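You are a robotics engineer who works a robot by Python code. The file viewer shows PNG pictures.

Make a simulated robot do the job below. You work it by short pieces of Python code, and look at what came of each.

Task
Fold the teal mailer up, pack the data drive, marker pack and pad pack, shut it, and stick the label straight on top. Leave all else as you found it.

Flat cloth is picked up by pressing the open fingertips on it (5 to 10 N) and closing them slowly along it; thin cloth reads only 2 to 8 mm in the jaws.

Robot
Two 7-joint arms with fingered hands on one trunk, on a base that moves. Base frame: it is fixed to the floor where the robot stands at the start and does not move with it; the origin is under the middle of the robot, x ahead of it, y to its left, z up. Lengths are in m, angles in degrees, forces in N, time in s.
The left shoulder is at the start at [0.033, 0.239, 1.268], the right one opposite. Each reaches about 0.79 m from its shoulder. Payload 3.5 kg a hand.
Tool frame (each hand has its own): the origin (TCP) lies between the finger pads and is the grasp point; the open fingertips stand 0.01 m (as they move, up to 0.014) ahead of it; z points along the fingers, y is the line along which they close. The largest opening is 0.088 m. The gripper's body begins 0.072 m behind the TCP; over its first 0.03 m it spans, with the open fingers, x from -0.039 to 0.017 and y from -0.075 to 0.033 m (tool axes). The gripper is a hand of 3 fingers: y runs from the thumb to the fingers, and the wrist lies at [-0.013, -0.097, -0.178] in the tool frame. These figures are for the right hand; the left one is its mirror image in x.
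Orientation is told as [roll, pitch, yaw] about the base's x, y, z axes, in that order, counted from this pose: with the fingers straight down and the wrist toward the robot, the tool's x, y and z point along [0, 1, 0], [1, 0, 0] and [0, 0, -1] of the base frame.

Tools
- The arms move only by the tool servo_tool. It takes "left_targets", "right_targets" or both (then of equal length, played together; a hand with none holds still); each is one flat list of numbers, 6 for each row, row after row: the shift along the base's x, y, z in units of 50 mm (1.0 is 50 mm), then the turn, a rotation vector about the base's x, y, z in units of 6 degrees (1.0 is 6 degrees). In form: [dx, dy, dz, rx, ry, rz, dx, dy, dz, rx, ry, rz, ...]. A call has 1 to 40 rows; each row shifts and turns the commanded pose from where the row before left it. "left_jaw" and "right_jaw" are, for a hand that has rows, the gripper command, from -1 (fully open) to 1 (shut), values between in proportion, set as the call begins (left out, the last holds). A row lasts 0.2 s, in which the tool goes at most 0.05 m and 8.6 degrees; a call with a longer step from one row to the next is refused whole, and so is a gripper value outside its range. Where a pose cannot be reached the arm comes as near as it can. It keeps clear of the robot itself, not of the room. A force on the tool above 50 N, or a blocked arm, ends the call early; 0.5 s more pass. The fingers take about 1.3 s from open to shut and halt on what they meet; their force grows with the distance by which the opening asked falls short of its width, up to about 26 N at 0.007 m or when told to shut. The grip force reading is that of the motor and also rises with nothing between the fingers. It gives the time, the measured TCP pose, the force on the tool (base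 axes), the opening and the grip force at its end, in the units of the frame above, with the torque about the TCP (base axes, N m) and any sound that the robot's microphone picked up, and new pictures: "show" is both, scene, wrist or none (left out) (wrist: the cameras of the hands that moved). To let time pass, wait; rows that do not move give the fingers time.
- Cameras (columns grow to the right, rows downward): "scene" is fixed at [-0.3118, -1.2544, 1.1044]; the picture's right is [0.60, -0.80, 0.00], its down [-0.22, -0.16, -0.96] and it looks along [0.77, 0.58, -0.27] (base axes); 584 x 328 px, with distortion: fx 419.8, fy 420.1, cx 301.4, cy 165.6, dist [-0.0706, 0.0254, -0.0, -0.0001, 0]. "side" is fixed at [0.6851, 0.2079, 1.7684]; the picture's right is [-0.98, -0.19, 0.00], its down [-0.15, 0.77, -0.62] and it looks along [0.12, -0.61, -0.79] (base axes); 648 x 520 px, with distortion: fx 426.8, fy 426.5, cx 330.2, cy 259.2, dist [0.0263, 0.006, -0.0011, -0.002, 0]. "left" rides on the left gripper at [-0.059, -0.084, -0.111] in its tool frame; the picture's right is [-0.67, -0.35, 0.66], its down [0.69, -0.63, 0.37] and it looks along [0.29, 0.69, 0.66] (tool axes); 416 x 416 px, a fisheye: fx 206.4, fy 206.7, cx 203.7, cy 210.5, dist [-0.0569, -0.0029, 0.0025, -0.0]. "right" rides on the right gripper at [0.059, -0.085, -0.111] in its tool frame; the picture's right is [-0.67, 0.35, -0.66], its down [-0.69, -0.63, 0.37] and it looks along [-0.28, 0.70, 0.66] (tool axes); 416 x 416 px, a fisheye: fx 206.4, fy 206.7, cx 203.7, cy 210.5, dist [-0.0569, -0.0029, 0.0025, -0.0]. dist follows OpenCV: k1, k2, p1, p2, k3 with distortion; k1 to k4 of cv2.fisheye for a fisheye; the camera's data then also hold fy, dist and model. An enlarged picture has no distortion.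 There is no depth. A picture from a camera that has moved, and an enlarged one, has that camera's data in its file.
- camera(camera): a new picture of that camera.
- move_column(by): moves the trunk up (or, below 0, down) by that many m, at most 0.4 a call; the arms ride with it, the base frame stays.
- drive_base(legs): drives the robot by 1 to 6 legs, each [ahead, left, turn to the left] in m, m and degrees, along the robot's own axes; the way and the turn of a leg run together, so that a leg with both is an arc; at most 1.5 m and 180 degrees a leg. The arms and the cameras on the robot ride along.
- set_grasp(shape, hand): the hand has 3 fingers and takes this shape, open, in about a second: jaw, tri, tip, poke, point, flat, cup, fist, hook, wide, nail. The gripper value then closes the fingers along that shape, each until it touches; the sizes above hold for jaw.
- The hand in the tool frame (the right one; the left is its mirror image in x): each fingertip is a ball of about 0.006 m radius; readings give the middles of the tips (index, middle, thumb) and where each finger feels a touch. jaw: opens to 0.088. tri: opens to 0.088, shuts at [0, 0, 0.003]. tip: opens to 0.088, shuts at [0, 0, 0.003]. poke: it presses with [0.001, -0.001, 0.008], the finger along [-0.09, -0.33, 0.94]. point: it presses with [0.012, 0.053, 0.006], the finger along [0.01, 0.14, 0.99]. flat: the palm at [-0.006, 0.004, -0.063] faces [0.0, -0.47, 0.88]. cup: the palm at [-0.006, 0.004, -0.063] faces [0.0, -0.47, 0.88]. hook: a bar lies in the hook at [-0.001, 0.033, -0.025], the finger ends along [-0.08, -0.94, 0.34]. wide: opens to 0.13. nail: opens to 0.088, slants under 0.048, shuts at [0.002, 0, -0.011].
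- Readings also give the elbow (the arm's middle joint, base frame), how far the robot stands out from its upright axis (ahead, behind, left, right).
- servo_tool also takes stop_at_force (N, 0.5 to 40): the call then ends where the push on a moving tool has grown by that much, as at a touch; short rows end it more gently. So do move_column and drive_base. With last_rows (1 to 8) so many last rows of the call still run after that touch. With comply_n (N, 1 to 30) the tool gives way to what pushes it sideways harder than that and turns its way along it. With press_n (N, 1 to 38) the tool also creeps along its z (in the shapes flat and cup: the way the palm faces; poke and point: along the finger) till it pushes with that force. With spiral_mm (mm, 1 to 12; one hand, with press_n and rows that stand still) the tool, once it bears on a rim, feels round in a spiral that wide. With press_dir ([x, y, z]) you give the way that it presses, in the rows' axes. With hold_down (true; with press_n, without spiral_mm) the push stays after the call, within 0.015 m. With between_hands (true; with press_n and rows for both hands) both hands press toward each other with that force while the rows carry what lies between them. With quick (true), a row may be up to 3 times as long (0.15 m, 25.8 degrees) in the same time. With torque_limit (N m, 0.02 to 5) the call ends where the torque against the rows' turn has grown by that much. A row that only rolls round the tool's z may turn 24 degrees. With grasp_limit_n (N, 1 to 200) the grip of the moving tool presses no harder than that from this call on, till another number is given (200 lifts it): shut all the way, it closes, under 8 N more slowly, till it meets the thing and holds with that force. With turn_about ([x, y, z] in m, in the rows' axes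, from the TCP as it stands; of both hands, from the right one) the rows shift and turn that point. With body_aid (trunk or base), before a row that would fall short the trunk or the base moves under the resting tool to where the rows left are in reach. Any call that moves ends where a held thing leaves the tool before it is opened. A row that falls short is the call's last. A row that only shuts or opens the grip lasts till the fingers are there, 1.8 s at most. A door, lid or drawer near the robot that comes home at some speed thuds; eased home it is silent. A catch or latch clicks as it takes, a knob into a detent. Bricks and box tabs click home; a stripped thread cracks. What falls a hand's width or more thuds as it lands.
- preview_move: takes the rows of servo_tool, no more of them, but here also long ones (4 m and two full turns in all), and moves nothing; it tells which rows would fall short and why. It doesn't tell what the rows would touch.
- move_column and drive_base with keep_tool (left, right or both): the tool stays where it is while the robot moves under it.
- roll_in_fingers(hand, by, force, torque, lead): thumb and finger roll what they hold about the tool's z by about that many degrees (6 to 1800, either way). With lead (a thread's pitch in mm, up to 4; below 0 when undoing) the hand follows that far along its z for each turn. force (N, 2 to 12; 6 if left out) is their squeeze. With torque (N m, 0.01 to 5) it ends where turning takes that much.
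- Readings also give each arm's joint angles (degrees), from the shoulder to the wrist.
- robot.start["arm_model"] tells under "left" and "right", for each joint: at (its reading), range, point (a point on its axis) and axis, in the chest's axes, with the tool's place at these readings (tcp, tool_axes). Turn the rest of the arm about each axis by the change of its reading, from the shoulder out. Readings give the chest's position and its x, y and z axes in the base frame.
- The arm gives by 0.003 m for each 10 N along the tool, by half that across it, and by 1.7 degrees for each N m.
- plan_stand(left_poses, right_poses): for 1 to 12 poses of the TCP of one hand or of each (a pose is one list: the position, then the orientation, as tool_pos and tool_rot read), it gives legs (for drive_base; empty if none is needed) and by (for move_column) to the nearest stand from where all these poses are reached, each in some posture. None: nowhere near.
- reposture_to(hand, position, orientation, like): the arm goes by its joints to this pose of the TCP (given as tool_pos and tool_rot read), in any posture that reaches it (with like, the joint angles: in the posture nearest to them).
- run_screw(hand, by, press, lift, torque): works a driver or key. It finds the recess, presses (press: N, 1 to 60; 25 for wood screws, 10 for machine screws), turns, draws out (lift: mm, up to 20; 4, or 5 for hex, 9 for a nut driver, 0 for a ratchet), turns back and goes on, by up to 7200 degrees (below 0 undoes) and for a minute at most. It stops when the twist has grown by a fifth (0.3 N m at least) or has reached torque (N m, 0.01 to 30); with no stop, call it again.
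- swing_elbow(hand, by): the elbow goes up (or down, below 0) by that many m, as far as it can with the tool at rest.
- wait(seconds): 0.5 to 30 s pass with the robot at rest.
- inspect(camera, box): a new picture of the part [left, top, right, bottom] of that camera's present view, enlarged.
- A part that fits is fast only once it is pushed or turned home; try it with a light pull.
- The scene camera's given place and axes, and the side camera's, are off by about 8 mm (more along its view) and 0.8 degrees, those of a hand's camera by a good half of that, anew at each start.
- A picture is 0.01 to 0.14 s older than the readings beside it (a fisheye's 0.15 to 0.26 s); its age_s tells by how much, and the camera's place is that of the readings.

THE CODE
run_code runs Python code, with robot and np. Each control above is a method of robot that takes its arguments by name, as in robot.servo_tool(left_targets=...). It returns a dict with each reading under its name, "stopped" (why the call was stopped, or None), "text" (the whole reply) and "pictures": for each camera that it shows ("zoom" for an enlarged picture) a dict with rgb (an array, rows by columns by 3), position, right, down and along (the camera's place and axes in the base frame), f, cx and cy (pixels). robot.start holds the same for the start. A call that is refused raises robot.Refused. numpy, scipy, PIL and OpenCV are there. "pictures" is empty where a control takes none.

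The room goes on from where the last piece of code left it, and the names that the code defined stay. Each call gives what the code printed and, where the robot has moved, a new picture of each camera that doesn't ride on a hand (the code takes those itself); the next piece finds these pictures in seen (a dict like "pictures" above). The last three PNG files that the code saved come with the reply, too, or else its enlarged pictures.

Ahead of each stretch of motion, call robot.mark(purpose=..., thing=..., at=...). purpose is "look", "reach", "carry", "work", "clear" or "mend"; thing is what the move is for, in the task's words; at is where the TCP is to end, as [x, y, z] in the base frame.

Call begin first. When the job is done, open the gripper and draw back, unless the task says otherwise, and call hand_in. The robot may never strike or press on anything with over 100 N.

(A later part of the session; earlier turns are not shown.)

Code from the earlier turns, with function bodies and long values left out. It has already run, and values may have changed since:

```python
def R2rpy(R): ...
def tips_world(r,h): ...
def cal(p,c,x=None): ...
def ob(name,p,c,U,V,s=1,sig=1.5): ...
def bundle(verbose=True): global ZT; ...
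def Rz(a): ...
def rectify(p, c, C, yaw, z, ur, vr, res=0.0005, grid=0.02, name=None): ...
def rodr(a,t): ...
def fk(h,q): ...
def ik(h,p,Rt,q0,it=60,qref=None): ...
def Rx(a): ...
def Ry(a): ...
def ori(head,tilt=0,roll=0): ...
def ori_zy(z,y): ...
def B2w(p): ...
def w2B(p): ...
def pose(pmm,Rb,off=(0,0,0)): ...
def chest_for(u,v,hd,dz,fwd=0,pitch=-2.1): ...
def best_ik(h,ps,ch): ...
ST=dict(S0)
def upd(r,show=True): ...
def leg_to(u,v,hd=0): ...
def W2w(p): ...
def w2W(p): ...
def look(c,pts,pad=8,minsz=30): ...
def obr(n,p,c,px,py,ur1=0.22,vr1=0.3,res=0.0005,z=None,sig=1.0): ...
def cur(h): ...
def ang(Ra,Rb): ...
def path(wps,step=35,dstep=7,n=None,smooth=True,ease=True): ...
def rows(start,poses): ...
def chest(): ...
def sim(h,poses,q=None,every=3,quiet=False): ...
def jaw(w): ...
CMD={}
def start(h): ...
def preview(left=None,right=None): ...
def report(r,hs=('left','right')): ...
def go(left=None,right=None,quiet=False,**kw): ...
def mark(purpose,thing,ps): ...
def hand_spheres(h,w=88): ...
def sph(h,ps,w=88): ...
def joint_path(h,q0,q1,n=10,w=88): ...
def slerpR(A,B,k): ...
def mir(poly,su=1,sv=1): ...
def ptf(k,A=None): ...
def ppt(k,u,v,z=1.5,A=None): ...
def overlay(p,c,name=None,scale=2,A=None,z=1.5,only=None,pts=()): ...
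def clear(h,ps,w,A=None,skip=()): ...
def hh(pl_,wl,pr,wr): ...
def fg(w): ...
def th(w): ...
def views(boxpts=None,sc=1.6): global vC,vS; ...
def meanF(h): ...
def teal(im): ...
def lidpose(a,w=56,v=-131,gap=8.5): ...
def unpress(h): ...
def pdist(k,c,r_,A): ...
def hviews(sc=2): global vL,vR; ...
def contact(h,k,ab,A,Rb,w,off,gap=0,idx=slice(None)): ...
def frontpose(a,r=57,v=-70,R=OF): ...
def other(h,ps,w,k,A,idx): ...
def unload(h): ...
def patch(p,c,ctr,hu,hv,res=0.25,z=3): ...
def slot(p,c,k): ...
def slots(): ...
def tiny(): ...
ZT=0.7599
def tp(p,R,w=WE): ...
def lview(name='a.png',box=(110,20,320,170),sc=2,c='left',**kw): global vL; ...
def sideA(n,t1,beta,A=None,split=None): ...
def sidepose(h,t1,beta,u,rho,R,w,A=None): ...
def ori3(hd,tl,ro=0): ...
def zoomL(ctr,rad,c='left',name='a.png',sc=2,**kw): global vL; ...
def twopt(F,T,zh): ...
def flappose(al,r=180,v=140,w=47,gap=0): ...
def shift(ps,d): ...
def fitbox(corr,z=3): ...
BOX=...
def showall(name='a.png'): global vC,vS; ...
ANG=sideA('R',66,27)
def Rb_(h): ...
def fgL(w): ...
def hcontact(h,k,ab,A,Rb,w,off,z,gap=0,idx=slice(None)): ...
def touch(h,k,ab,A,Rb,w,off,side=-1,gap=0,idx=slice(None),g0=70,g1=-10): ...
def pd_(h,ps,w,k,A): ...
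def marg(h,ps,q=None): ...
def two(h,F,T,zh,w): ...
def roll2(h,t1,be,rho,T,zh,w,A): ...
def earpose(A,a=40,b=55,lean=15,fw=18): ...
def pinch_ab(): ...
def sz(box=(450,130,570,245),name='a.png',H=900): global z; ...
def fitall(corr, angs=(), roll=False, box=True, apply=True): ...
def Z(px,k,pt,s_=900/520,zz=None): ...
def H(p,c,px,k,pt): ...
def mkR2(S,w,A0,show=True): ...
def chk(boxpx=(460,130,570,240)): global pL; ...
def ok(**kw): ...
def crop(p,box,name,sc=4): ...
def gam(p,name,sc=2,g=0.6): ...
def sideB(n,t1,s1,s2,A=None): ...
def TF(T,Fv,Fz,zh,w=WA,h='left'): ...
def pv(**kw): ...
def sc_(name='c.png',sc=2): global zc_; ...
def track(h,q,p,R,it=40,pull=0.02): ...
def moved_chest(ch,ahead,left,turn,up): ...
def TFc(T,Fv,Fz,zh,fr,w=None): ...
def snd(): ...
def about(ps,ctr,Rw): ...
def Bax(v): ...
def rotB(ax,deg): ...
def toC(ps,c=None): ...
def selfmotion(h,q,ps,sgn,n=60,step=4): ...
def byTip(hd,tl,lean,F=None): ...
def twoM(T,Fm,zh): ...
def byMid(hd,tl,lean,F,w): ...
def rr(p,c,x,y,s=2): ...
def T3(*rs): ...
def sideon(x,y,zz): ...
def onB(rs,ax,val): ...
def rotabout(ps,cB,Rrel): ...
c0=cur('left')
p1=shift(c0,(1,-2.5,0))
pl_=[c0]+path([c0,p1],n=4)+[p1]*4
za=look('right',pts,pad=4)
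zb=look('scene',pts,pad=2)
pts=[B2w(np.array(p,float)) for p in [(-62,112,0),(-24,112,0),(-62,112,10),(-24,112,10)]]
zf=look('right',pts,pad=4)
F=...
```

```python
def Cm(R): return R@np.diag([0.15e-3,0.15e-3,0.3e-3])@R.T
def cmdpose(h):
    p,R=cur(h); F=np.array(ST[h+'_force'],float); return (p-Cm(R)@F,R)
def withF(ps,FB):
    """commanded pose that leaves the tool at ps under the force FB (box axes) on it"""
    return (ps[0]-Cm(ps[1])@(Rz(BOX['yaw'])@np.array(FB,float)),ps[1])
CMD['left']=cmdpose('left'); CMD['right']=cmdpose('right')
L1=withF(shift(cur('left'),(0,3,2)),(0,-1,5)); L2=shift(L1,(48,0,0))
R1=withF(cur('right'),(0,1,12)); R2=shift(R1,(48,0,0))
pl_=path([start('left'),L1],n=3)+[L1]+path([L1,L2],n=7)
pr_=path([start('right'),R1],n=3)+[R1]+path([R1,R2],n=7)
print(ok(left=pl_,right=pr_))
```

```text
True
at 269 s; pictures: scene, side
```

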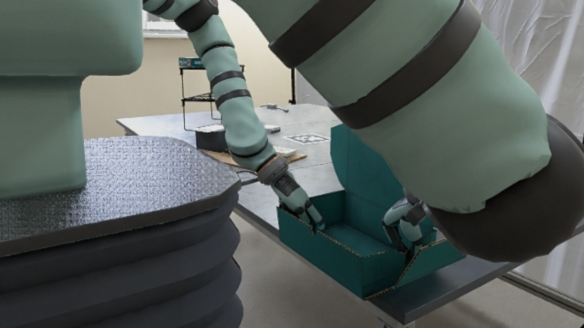

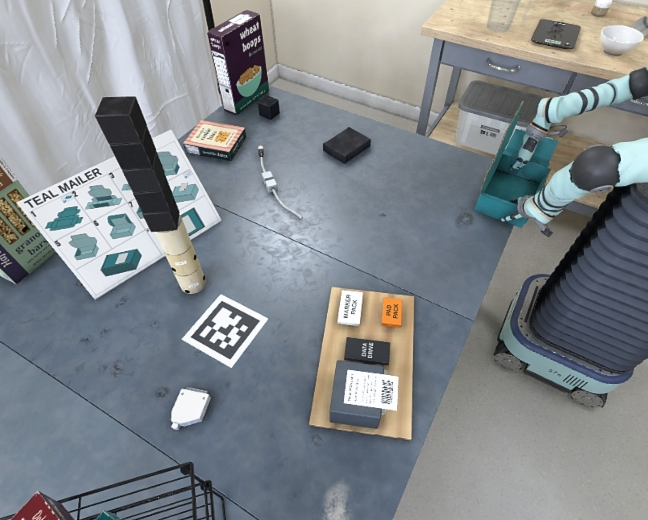

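```python
mark('carry','teal mailer, fully onto the table',shift(cur('left'),(48,3,2)))
r=go(left=pl_,right=pr_,left_jaw=1,right_jaw=1,grasp_limit_n=22); print(snd())
BOX['o']=B2w(np.array([48,0,0.])); BOX['o'][2]=ZT
report(ST)
z=sz(box=(440,125,560,240))
zb=look('scene',[B2w(np.array(p,float)) for p in [(-90,110,0),(80,110,0),(80,110,85),(-90,110,85)]],pad=4); gam(zb,'b.png',sc=2,g=0.5)
pr=robot.camera(camera='right')['pictures']['right']; overlay(pr,'right','c.png',only=['base','front','fearR','bearR','outR'])
```

```text
t 271.7 stopped None
left B [ 34.6 116.4  16.4] z [ 0.5   0.03 -0.87] y [ 0.03 -1.   -0.02] F_B [-2.1 -6.8  9.2] w 0.0067 grip 22.0 q [  71.   44. -120.   87.  118.   16.  -84.]
    tips [[31.5, 111.2, 11.2], [42.6, 109.0, 19.8], [34.5, 127.1, 13.9]]
right B [  66.4 -111.9   35.5] z [ 0.26 -0.18 -0.95] y [-0.01  0.98 -0.19] F_B [-6.8  7.4 13.7] w 0.0001 grip 22.6 q [ 43.  23. -49.  68.  79. -66. -44.]
    tips [[63.3, -109.9, 31.3], [75.7, -109.0, 35.3], [66.6, -118.2, 34.7]]
   | left_touch: [[-0.0035, 0.0019, 0.0031], [0.0099, 0.0027, 0.0009], [-0.0008, -0.0075, 0.0023]]
   | right_touch: [[0.004, 0.0012, 0.0042], [-0.0081, 0.0002, 0.0025], [0.0003, -0.0029, 0.0016]]
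   | left joints allow a turn about the tool's z of: [270.0, -320.0]
   | right joints allow a turn about the tool's z of: [90.0, -50.0]
[]
t 271.7 stopped None
left B [-13.4 116.4  16.4] z [ 0.5   0.03 -0.87] y [ 0.03 -1.   -0.02] F_B [-2.1 -6.8  9.2] w 0.0067 grip 22.0 q [  71.   44. -120.   87.  118.   16.  -84.]
    tips [[-16.5, 111.2, 11.2], [-5.4, 109.0, 19.8], [-13.5, 127.1, 13.9]]
right B [  18.4 -111.9   35.5] z [ 0.26 -0.18 -0.95] y [-0.01  0.98 -0.19] F_B [-6.8  7.4 13.7] w 0.0001 grip 22.6 q [ 43.  23. -49.  68.  79. -66. -44.]
    tips [[15.3, -109.9, 31.3], [27.7, -109.0, 35.3], [18.6, -118.2, 34.7]]
   | left_touch: [[-0.0035, 0.0019, 0.0031], [0.0099, 0.0027, 0.0009], [-0.0008, -0.0075, 0.0023]]
   | right_touch: [[0.004, 0.0012, 0.0042], [-0.0081, 0.0002, 0.0025], [0.0003, -0.0029, 0.0016]]
   | left joints allow a turn about the tool's z of: [270.0, -320.0]
   | right joints allow a turn about the tool's z of: [90.0, -50.0]
at 272 s; pictures: scene, side, a.png, b.png, c.png
```

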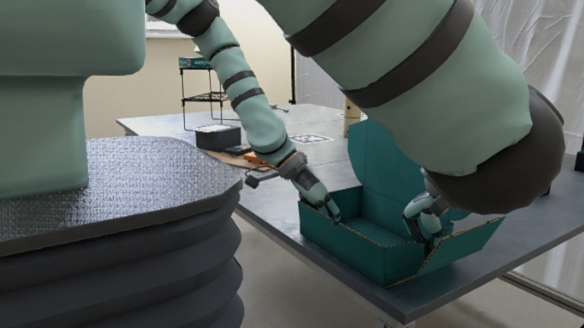

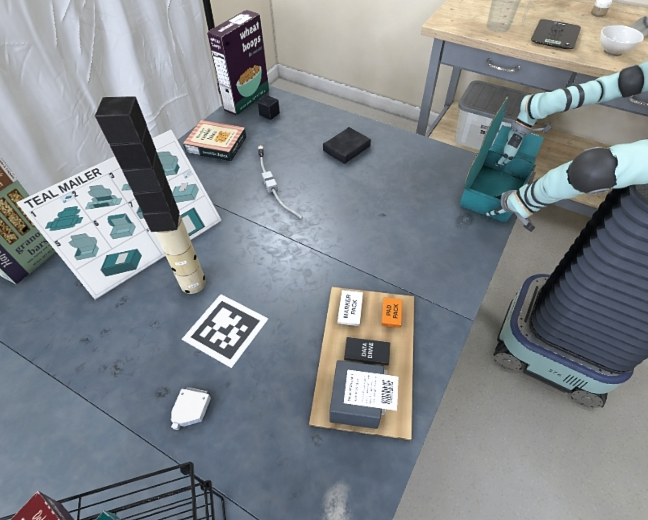

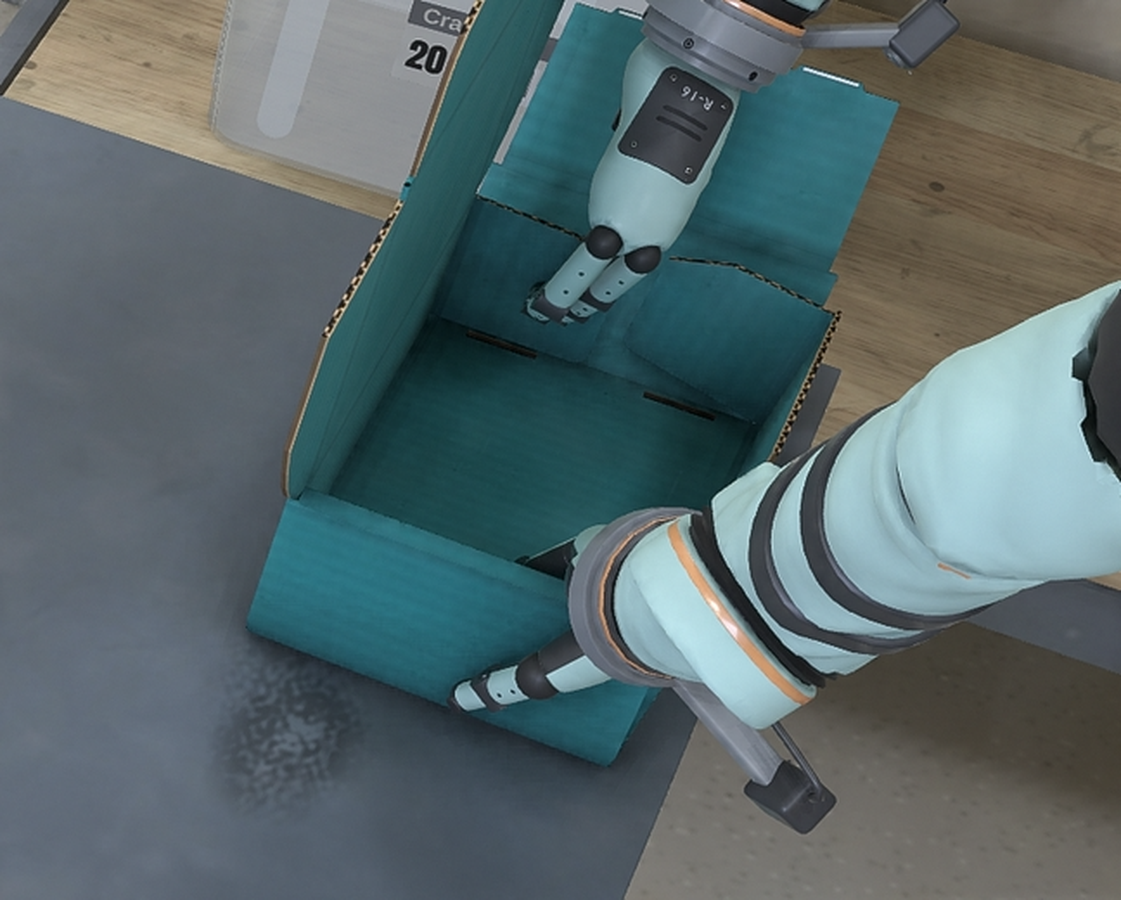

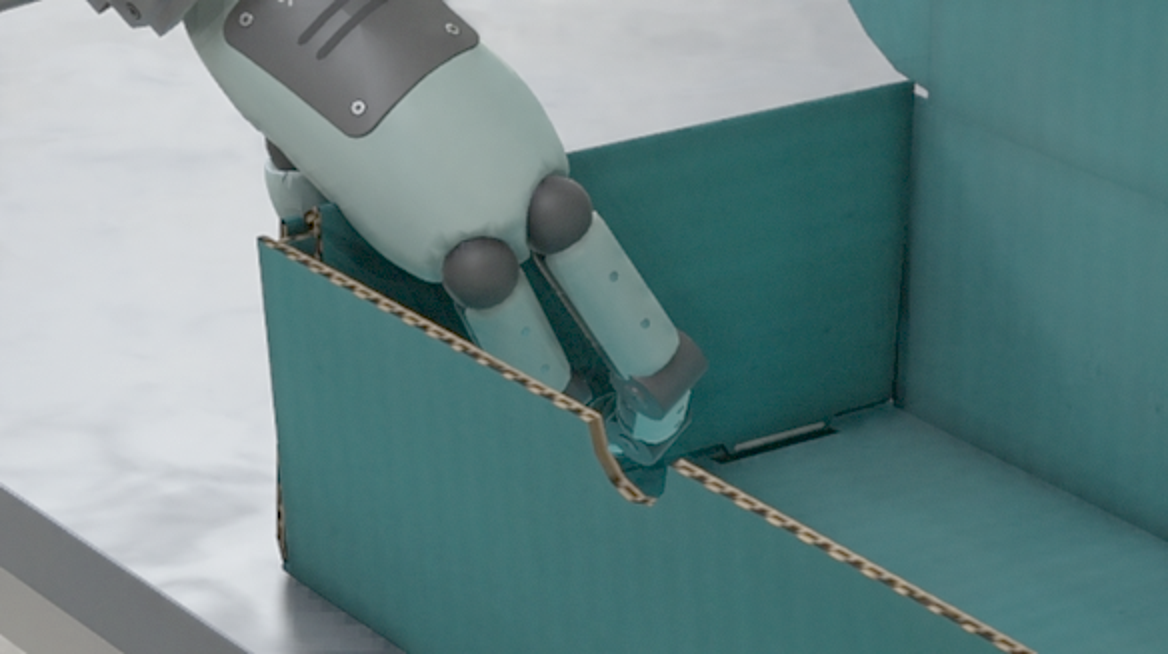

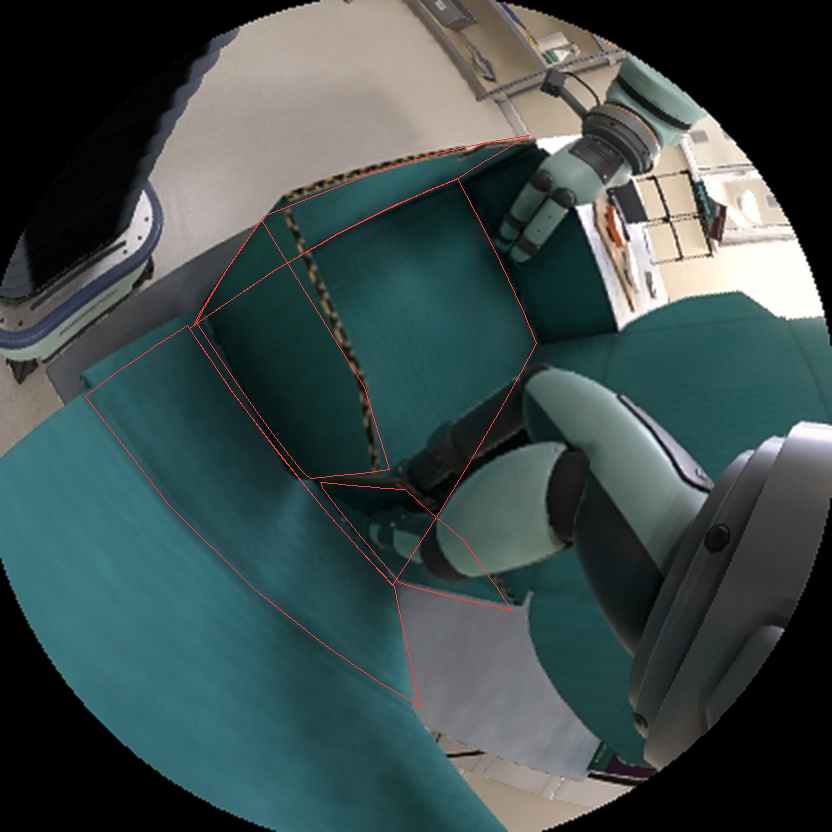

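```python
S=900/520
print('corner',T3(rr(z,'side',738,263,S),rr(pr,'right',358,392)))
print('root top',T3(rr(z,'side',836,313,S),rr(pr,'right',286,200)))
print('tip bottom',T3(rr(z,'side',627,347,S),rr(pr,'right',304,480)))
print('rear tip bottom',T3(rr(z,'side',583,366,S),rr(pr,'right',318,483)))
for a in [(-130,-187.5),(-142,-163),(-145,-115),(-79.5,-183)]: print(a,ppt('fearR',*a).round(1))
Rr=ori3(90,-5,-6)
print(Rr.round(2)); print(Rb_('right').round(2))
```

```text
corner (array([ -40. , -122.3,   75.1]), np.float64(0.3))
root top (array([ -86. , -110.2,   74.6]), np.float64(0.9))
tip bottom (array([  -9.6, -122.3,   17.3]), np.float64(2.1))
rear tip bottom (array([   3.3, -113.8,    5.9]), np.float64(0.5))
(-130, -187.5) [ -12.3 -120.1   64.5]
(-142, -163) [ -38.2 -118.3   73. ]
(-145, -115) [ -86.  -115.    69.3]
(-79.5, -183) [  -9.7 -119.7   13.9]
[[-0.99  0.    0.1 ]
 [-0.01  1.   -0.09]
 [-0.1  -0.09 -0.99]]
[[-0.97 -0.01  0.26]
 [-0.06  0.98 -0.18]
 [-0.25 -0.19 -0.95]]
at 272 s; pictures: none, as the robot has not moved
```

```python
ANG.update(front=82,fearR=79)
Rg=Rz(-8)@Rb_('right')
G=pose((-27,-121,43),Rg)
CMD['right']=cmdpose('right')
a=shift(cur('right'),(0,-1,1)); b=pose((5,-119,40),Rz(-4)@Rb_('right'))
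pr_=path([start('right'),a],n=2)+path([a,b,G],step=14)
print(len(pr_),ok(right=pr_))
for p in pr_[2::2]: print(clear('right',p,32,skip=('fearR','bearR')),hh(cur('left'),8,p,32))
mark('reach','front right ear of the mailer',G)
r=go(right=pr_,right_jaw=jaw(32),grasp_limit_n=200); print(snd())
z=sz(box=(440,125,560,240))
pr=robot.camera(camera='right')['pictures']['right']; gam(pr,'c.png')
```

```text
7 True
{'outR': (5, 0), 'inR': (7, 48), 'spR': (20, 3)} 148
{'outR': (4, 0), 'spR': (16, 2), 'inR': (16, 4)} 153
{'outR': (5, 0), 'spR': (17, 2), 'inR': (18, 3)} 153
t 273.7 stopped None
left B [-13.1 115.2  14.8] z [ 0.5   0.02 -0.87] y [ 0.02 -1.   -0.01] F_B [ 0.8 -3.5 11.3] w 0.007 grip 22.1 q [  70.   45. -119.   87.  116.   16.  -83.]
    tips [[-16.2, 109.9, 9.6], [-4.3, 106.9, 19.0], [-12.8, 124.8, 13.6]]
right B [ -25.3 -124.9   40. ] z [ 0.23 -0.22 -0.95] y [ 0.13  0.97 -0.19] F_B [0.3 0.5 0.8] w 0.0338 grip 0.0 q [ 36.  29. -50.  86.  68. -68. -23.]
    tips [[-26.6, -104.0, 31.5], [-13.5, -104.7, 35.5], [-28.5, -147.3, 42.6]]
   | left_touch: [[-0.0042, 0.0024, 0.0037], [0.0093, 0.0027, 0.001], [-0.0001, -0.008, 0.0008]]
   | right_touch: [-, -, [0.0032, -0.0246, 0.0101]]
   | right joints allow a turn about the tool's z of: [90.0, -230.0]
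[]
at 274 s; pictures: scene, side, a.png, c.png
```

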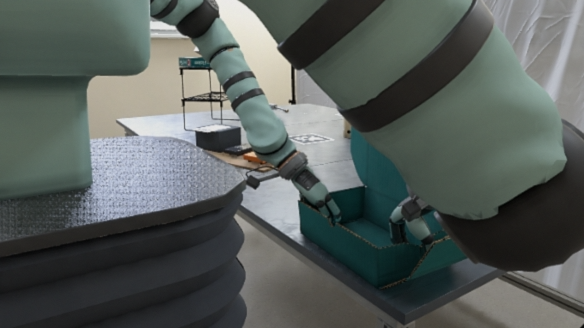

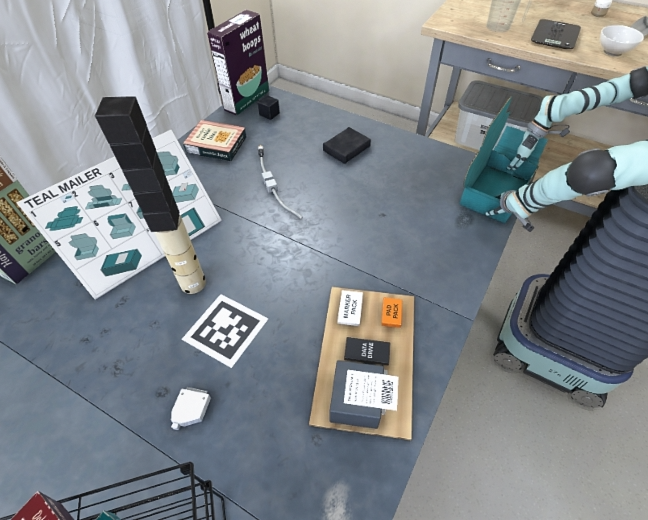

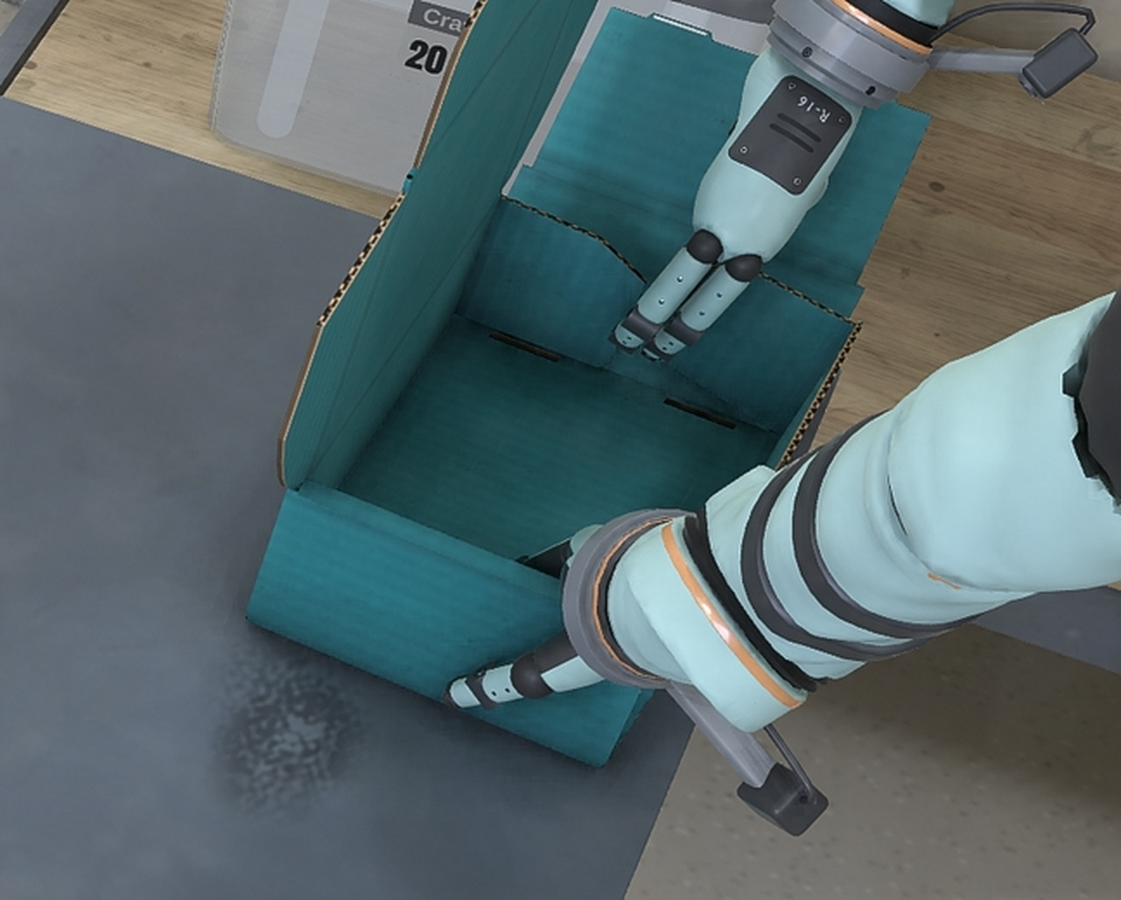

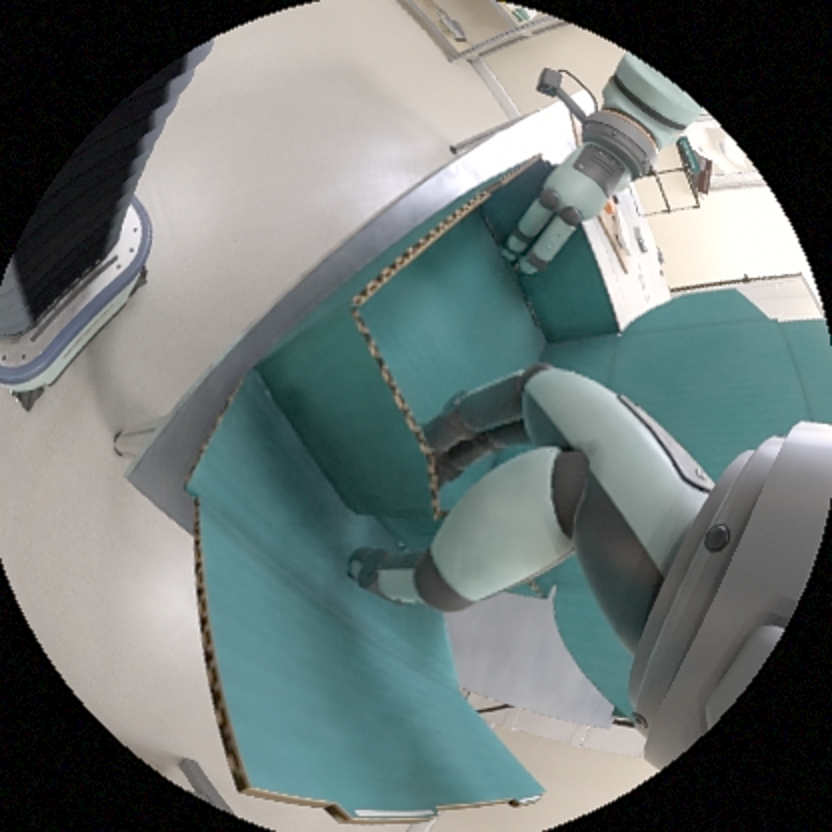

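```python
def sideon(x,y,zz,pic=None):
    o,d=rr(pic or z,'side',x,y,900/520); o=w2B(o); d=d@Rz(BOX['yaw']); return (o+d*(zz-o[2])/d[2]).round(1)
def refit(obs,bias=(0,0)):
    """obs: list of (measured B xy, model B xy); moves BOX so that they agree"""
    A=np.array([o[0][:2] for o in obs],float)+bias; M=np.array([o[1] for o in obs],float)
    a=A-A.mean(0); m=M-M.mean(0); th_=np.arctan2((m[:,0]*a[:,1]-m[:,1]*a[:,0]).sum(),(m*a).sum())
    Rm=np.array([[np.cos(th_),-np.sin(th_)],[np.sin(th_),np.cos(th_)]]); t=A.mean(0)-Rm@M.mean(0)
    print('shift',t.round(1),'turn',np.degrees(th_).round(2),'res',(A-(M@Rm.T+t)).round(1).tolist())
    o=B2w(np.array([*t,0.])); o[2]=ZT; BOX['o']=o; BOX['yaw']+=np.degrees(th_)
obs=[(sideon(248,617,2),(78,119)),(sideon(603,767,2),(-78,119)),(sideon(525,347,3),(41,-112)),(sideon(700,413,3),(-41,-112))]
print([o[0] for o in obs])
refit(obs,bias=(0,3))
report(ST)
print('root top',T3(rr(z,'side',858,323,S),rr(pr,'right',356,303)),'tip bottom',T3(rr(z,'side',652,355,S),rr(pr,'right',358,512)))
overlay(pr,'right','c.png',only=['base','front','fearR','bearR','outR'])
```

```text
[array([ 83.3, 111.3,   2. ]), array([-71.5, 123.4,   2. ]), array([  29.5, -117.3,    3. ]), array([ -51.5, -111.5,    3. ])]
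shift [-2.8  1. ] turn -4.22 res [[-0.4, 0.4], [0.3, 1.0], [-0.3, -0.6], [0.4, -0.8]]
t 273.7 stopped None
left B [-18.6 113.1  14.8] z [ 0.5   0.05 -0.87] y [ 0.1  -1.   -0.01] F_B [ 1.  -3.5 11.3] w 0.007 grip 22.1 q [  70.   45. -119.   87.  116.   16.  -83.]
    tips [[-21.4, 107.7, 9.6], [-9.3, 105.6, 19.0], [-19.1, 122.7, 13.6]]
right B [ -13.1 -127.2   40. ] z [ 0.24 -0.2  -0.95] y [ 0.06  0.98 -0.19] F_B [0.2 0.5 0.8] w 0.0338 grip 0.0 q [ 36.  29. -50.  86.  68. -68. -23.]
    tips [[-16.0, -106.5, 31.5], [-2.9, -106.2, 35.5], [-14.7, -149.7, 42.6]]
   | left_touch: [[-0.0042, 0.0024, 0.0037], [0.0093, 0.0027, 0.001], [-0.0001, -0.008, 0.0008]]
   | right_touch: [-, -, [0.0032, -0.0246, 0.0101]]
   | right joints allow a turn about the tool's z of: [90.0, -230.0]
root top (array([ -84.6, -114. ,   75.4]), np.float64(0.8)) tip bottom (array([  -9. , -126. ,   16.6]), np.float64(2.0))
at 274 s; pictures: c.png
```

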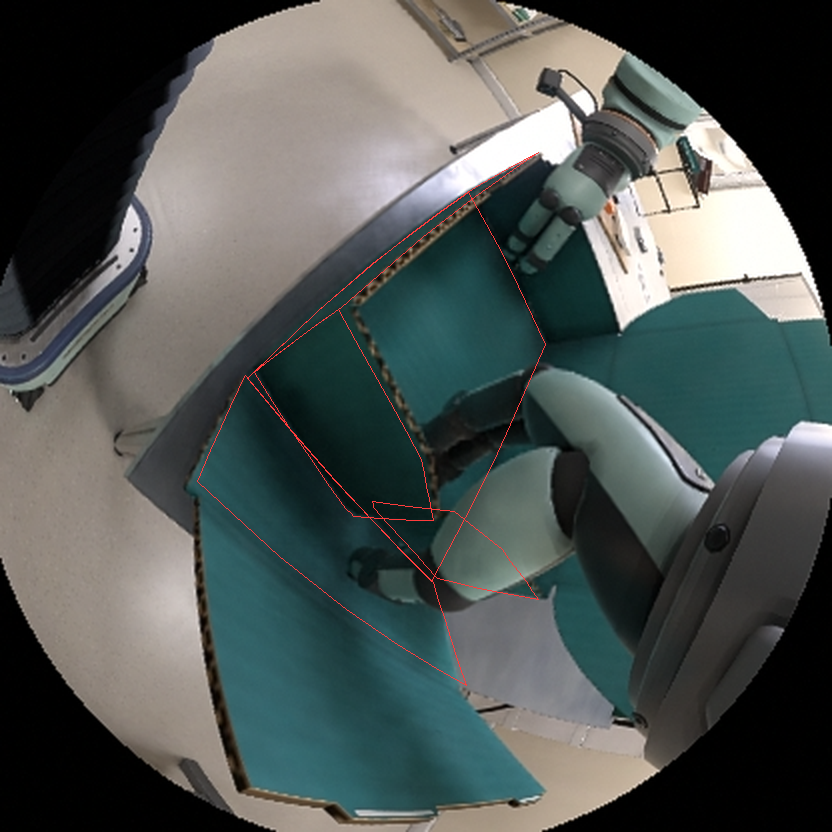

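```python
Rg=Rz(-4)@Rb_('right')
G=pose((-27,-123,42),Rg)
mark('reach','front right ear of the mailer',G)
r=go(right=path([cur('right'),G],n=2),quiet=True)
r=go(right=[cur('right')],right_jaw=1)
E=pose((-23,-112.5,34),Ry(7)@Rz(8)@Rg)
pr_=path([cur('right'),withF(E,(0,0,6))],n=7)+[withF(E,(0,0,6))]*2
print(ok(right=pr_), w2B(pr_[-1][0]).round(1))
if ST['right_width']<0.005 and r['stopped'] is None:
    mark('work','pull the front wall upright by its ear',E)
    r=go(right=pr_,stop_at_force=24); print(snd())
z=sz(box=(440,125,560,240))
zb=look('scene',[B2w(np.array(p,float)) for p in [(-90,110,0),(80,110,0),(80,110,85),(-90,110,85)]],pad=4); gam(zb,'b.png',sc=2,g=0.5)
```

```text
t 277.5 stopped None
left B [-18.6 113.5  14.8] z [ 0.5   0.06 -0.86] y [ 0.1  -1.   -0.01] F_B [ 2.5 -3.5 11.1] w 0.007 grip 21.7 q [  70.   45. -119.   87.  116.   17.  -83.]
    tips [[-21.3, 108.0, 9.6], [-9.2, 105.9, 19.1], [-19.3, 123.8, 12.0]]
right B [ -27.7 -120.9   43. ] z [ 0.23 -0.22 -0.95] y [ 0.13  0.97 -0.19] F_B [ 0.3  2.5 -0.2] w 0.0001 grip 22.8 q [ 34.  29. -50.  90.  63. -70. -15.]
    tips [[-30.7, -117.3, 37.2], [-16.5, -118.1, 41.2], [-28.3, -132.5, 41.9]]
   | left_mean force: [0.98, -3.21, 11.23]
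   | left_touch: [[-0.0057, 0.0033, 0.0044], [0.0092, 0.0032, 0.0002], [-0.0012, -0.0078, 0.0001]]
   | right_mean force: [-0.06, 0.22, 0.01]
   | right_touch: [[0.0054, -0.0001, 0.0061], -, [0.0001, -0.0038, 0.0021]]
   | right joints allow a turn about the tool's z of: [90.0, -230.0]
True [ -22.9 -112.7   32.2]
t 279.5 stopped None
left B [-19.4 115.5  15.9] z [ 0.5   0.06 -0.86] y [ 0.1  -1.   -0.01] F_B [ 0.1 -2.7 12.5] w 0.007 grip 21.8 q [  70.   45. -120.   87.  116.   17.  -84.]
    tips [[-22.1, 110.1, 10.7], [-11.6, 109.2, 20.5], [-19.6, 126.8, 14.3]]
right B [ -21.2 -112.1   34.7] z [ 0.14 -0.18 -0.97] y [-0.03  0.98 -0.19] F_B [ 1.8 -1.4  7.8] w 0.0001 grip 26.5 q [ 39.  26. -51.  80.  78. -72. -28.]
    tips [[-25.5, -110.6, 31.3], [-13.0, -110.4, 32.8], [-20.9, -119.6, 34.9]]
   | left_mean force: [-1.1, -2.4, 12.16]
   | left_touch: [[-0.0053, 0.0017, 0.0033], [0.0083, 0.0037, 0.0004], [-0.0009, -0.0067, 0.0017]]
   | right_mean force: [0.94, -1.06, 8.13]
   | right_touch: [[0.0063, 0.0006, 0.003], [-0.0063, -0.0004, 0.0048], [0.0012, -0.0042, 0.0017]]
   | right joints allow a turn about the tool's z of: [100.0, -80.0]
[]
at 280 s; pictures: scene, side, a.png, b.png
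```

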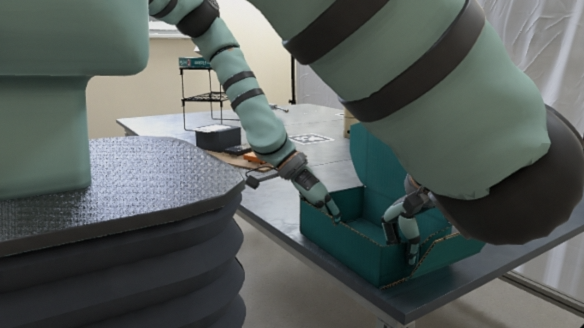

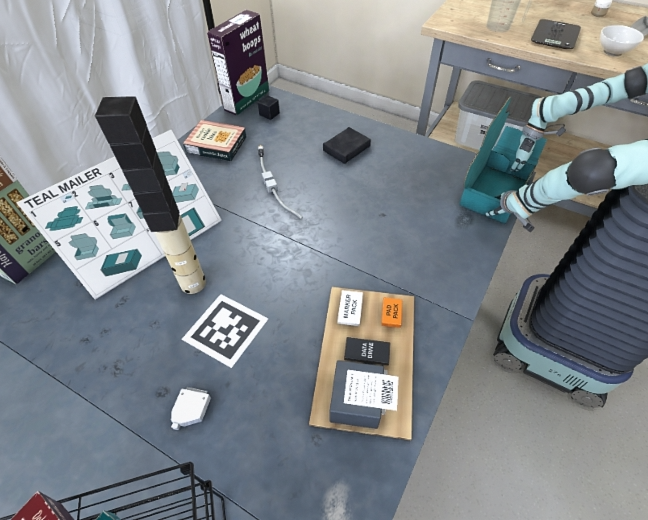

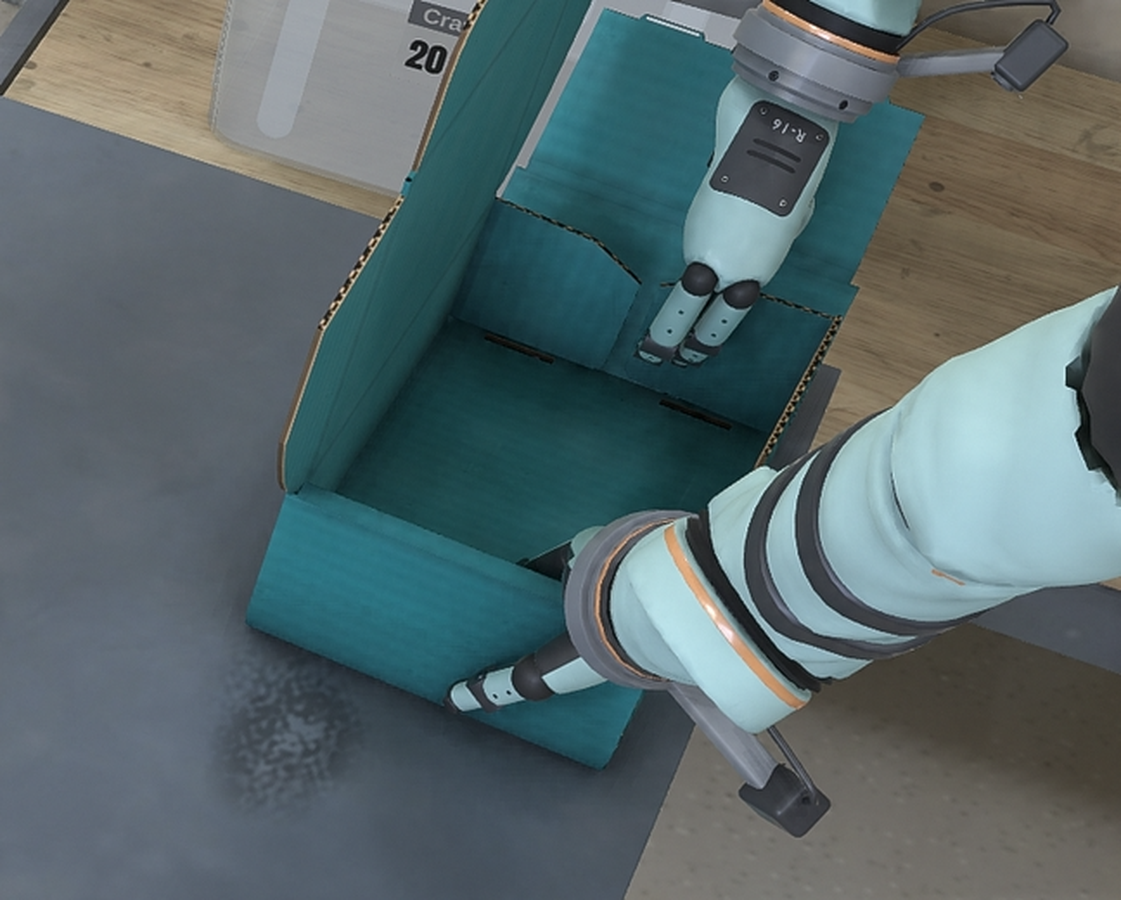

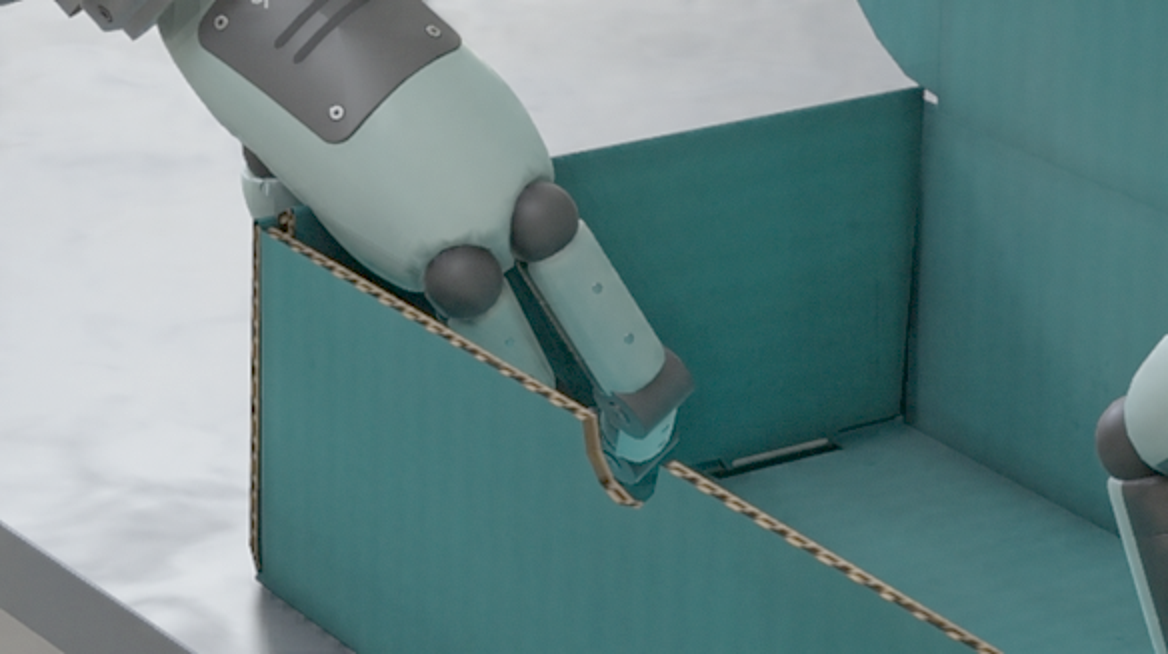

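```python
ANG.update(front=90,fearR=90)
pts=[B2w(np.array(p,float)) for p in [(24,112,0),(62,112,0),(62,112,10),(24,112,10)]]
za=look('right',pts,pad=4); gam(za,'a.png',sc=2,g=0.45)
zb=look('scene',pts,pad=2); gam(zb,'b.png',sc=2,g=0.45)
```

```text
at 280 s; pictures: a.png, b.png
```

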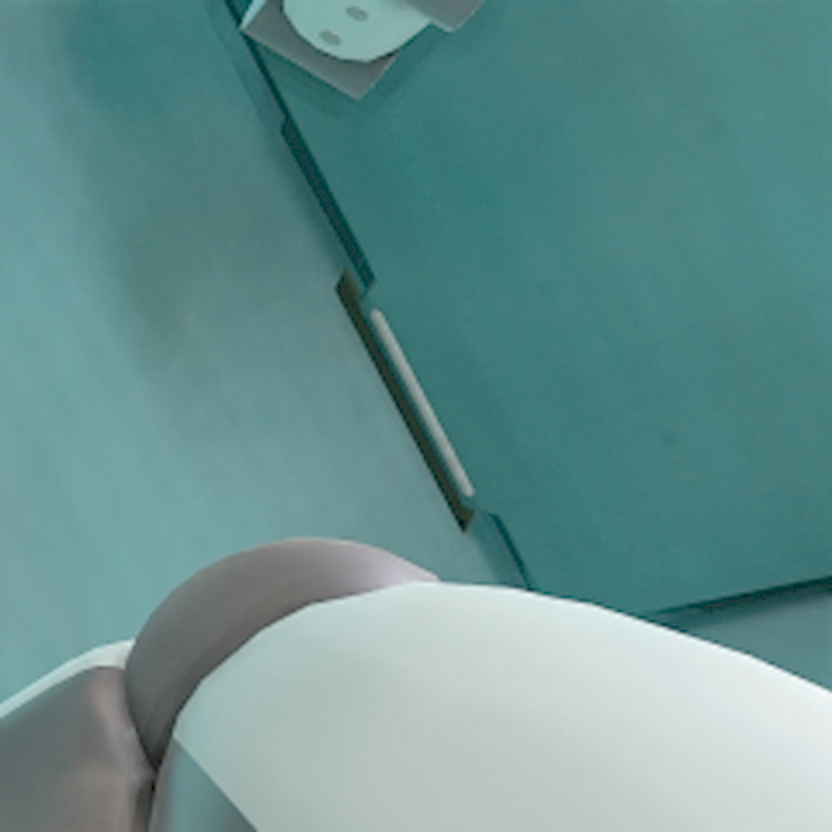

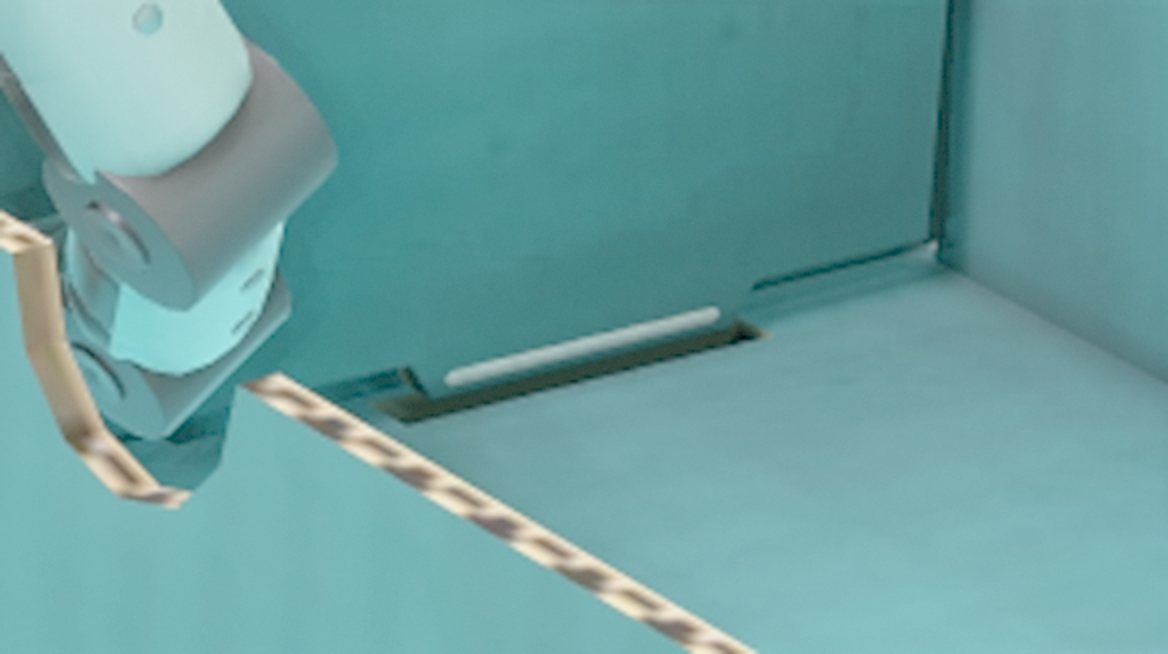

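```python
c0=cur('left')
mark('work','press the left wall top down until its tabs click',shift(c0,(0,0,-4)))
r=go(left=[c0]*7,press_n=38,press_dir=[0,0,-1],grasp_limit_n=18); print(snd(),ST['left_ft_torque'])
zb=look('scene',pts,pad=2); gam(zb,'b.png',sc=2,g=0.45)
zc_=look('scene',[B2w(np.array(p,float)) for p in [(-90,110,0),(80,110,0),(80,110,85),(-90,110,85)]],pad=4); gam(zc_,'c.png',sc=2,g=0.5)
```

```text
t 281.1 stopped None
left B [-18.6 114.   14.2] z [ 0.5   0.05 -0.86] y [ 0.1  -1.   -0.01] F_B [-0.5 -0.1 38.1] w 0.0069 grip 17.6 q [  69.   45. -118.   86.  115.   15.  -82.]
    tips [[-20.5, 110.6, 9.3], [-10.6, 107.9, 18.9], [-17.7, 126.6, 13.4]]
right B [ -22.9 -113.9   34.3] z [ 0.14 -0.18 -0.97] y [-0.03  0.98 -0.19] F_B [ 2.6 -1.2  4.2] w 0.0001 grip 26.8 q [ 39.  26. -51.  79.  78. -72. -28.]
    tips [[-27.2, -112.1, 31.4], [-11.7, -111.5, 33.4], [-22.5, -121.0, 34.3]]
   | left_mean force: [-0.91, -0.78, 33.63]
   | left_touch: [[-0.0061, 0.0021, 0.0055], -, [0.0005, -0.0091, 0.0016]]
   | right_mean force: [1.94, -1.95, 5.71]
   | right_touch: [[0.0043, 0.0, 0.0035], [-0.0121, -0.0011, 0.0039], [-0.0003, -0.0032, 0.0015]]
   | left joints allow a turn about the tool's z of: [270.0, -320.0]
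[] [0.4, 0.78, 0.13]
at 281 s; pictures: scene, side, b.png, c.png
```

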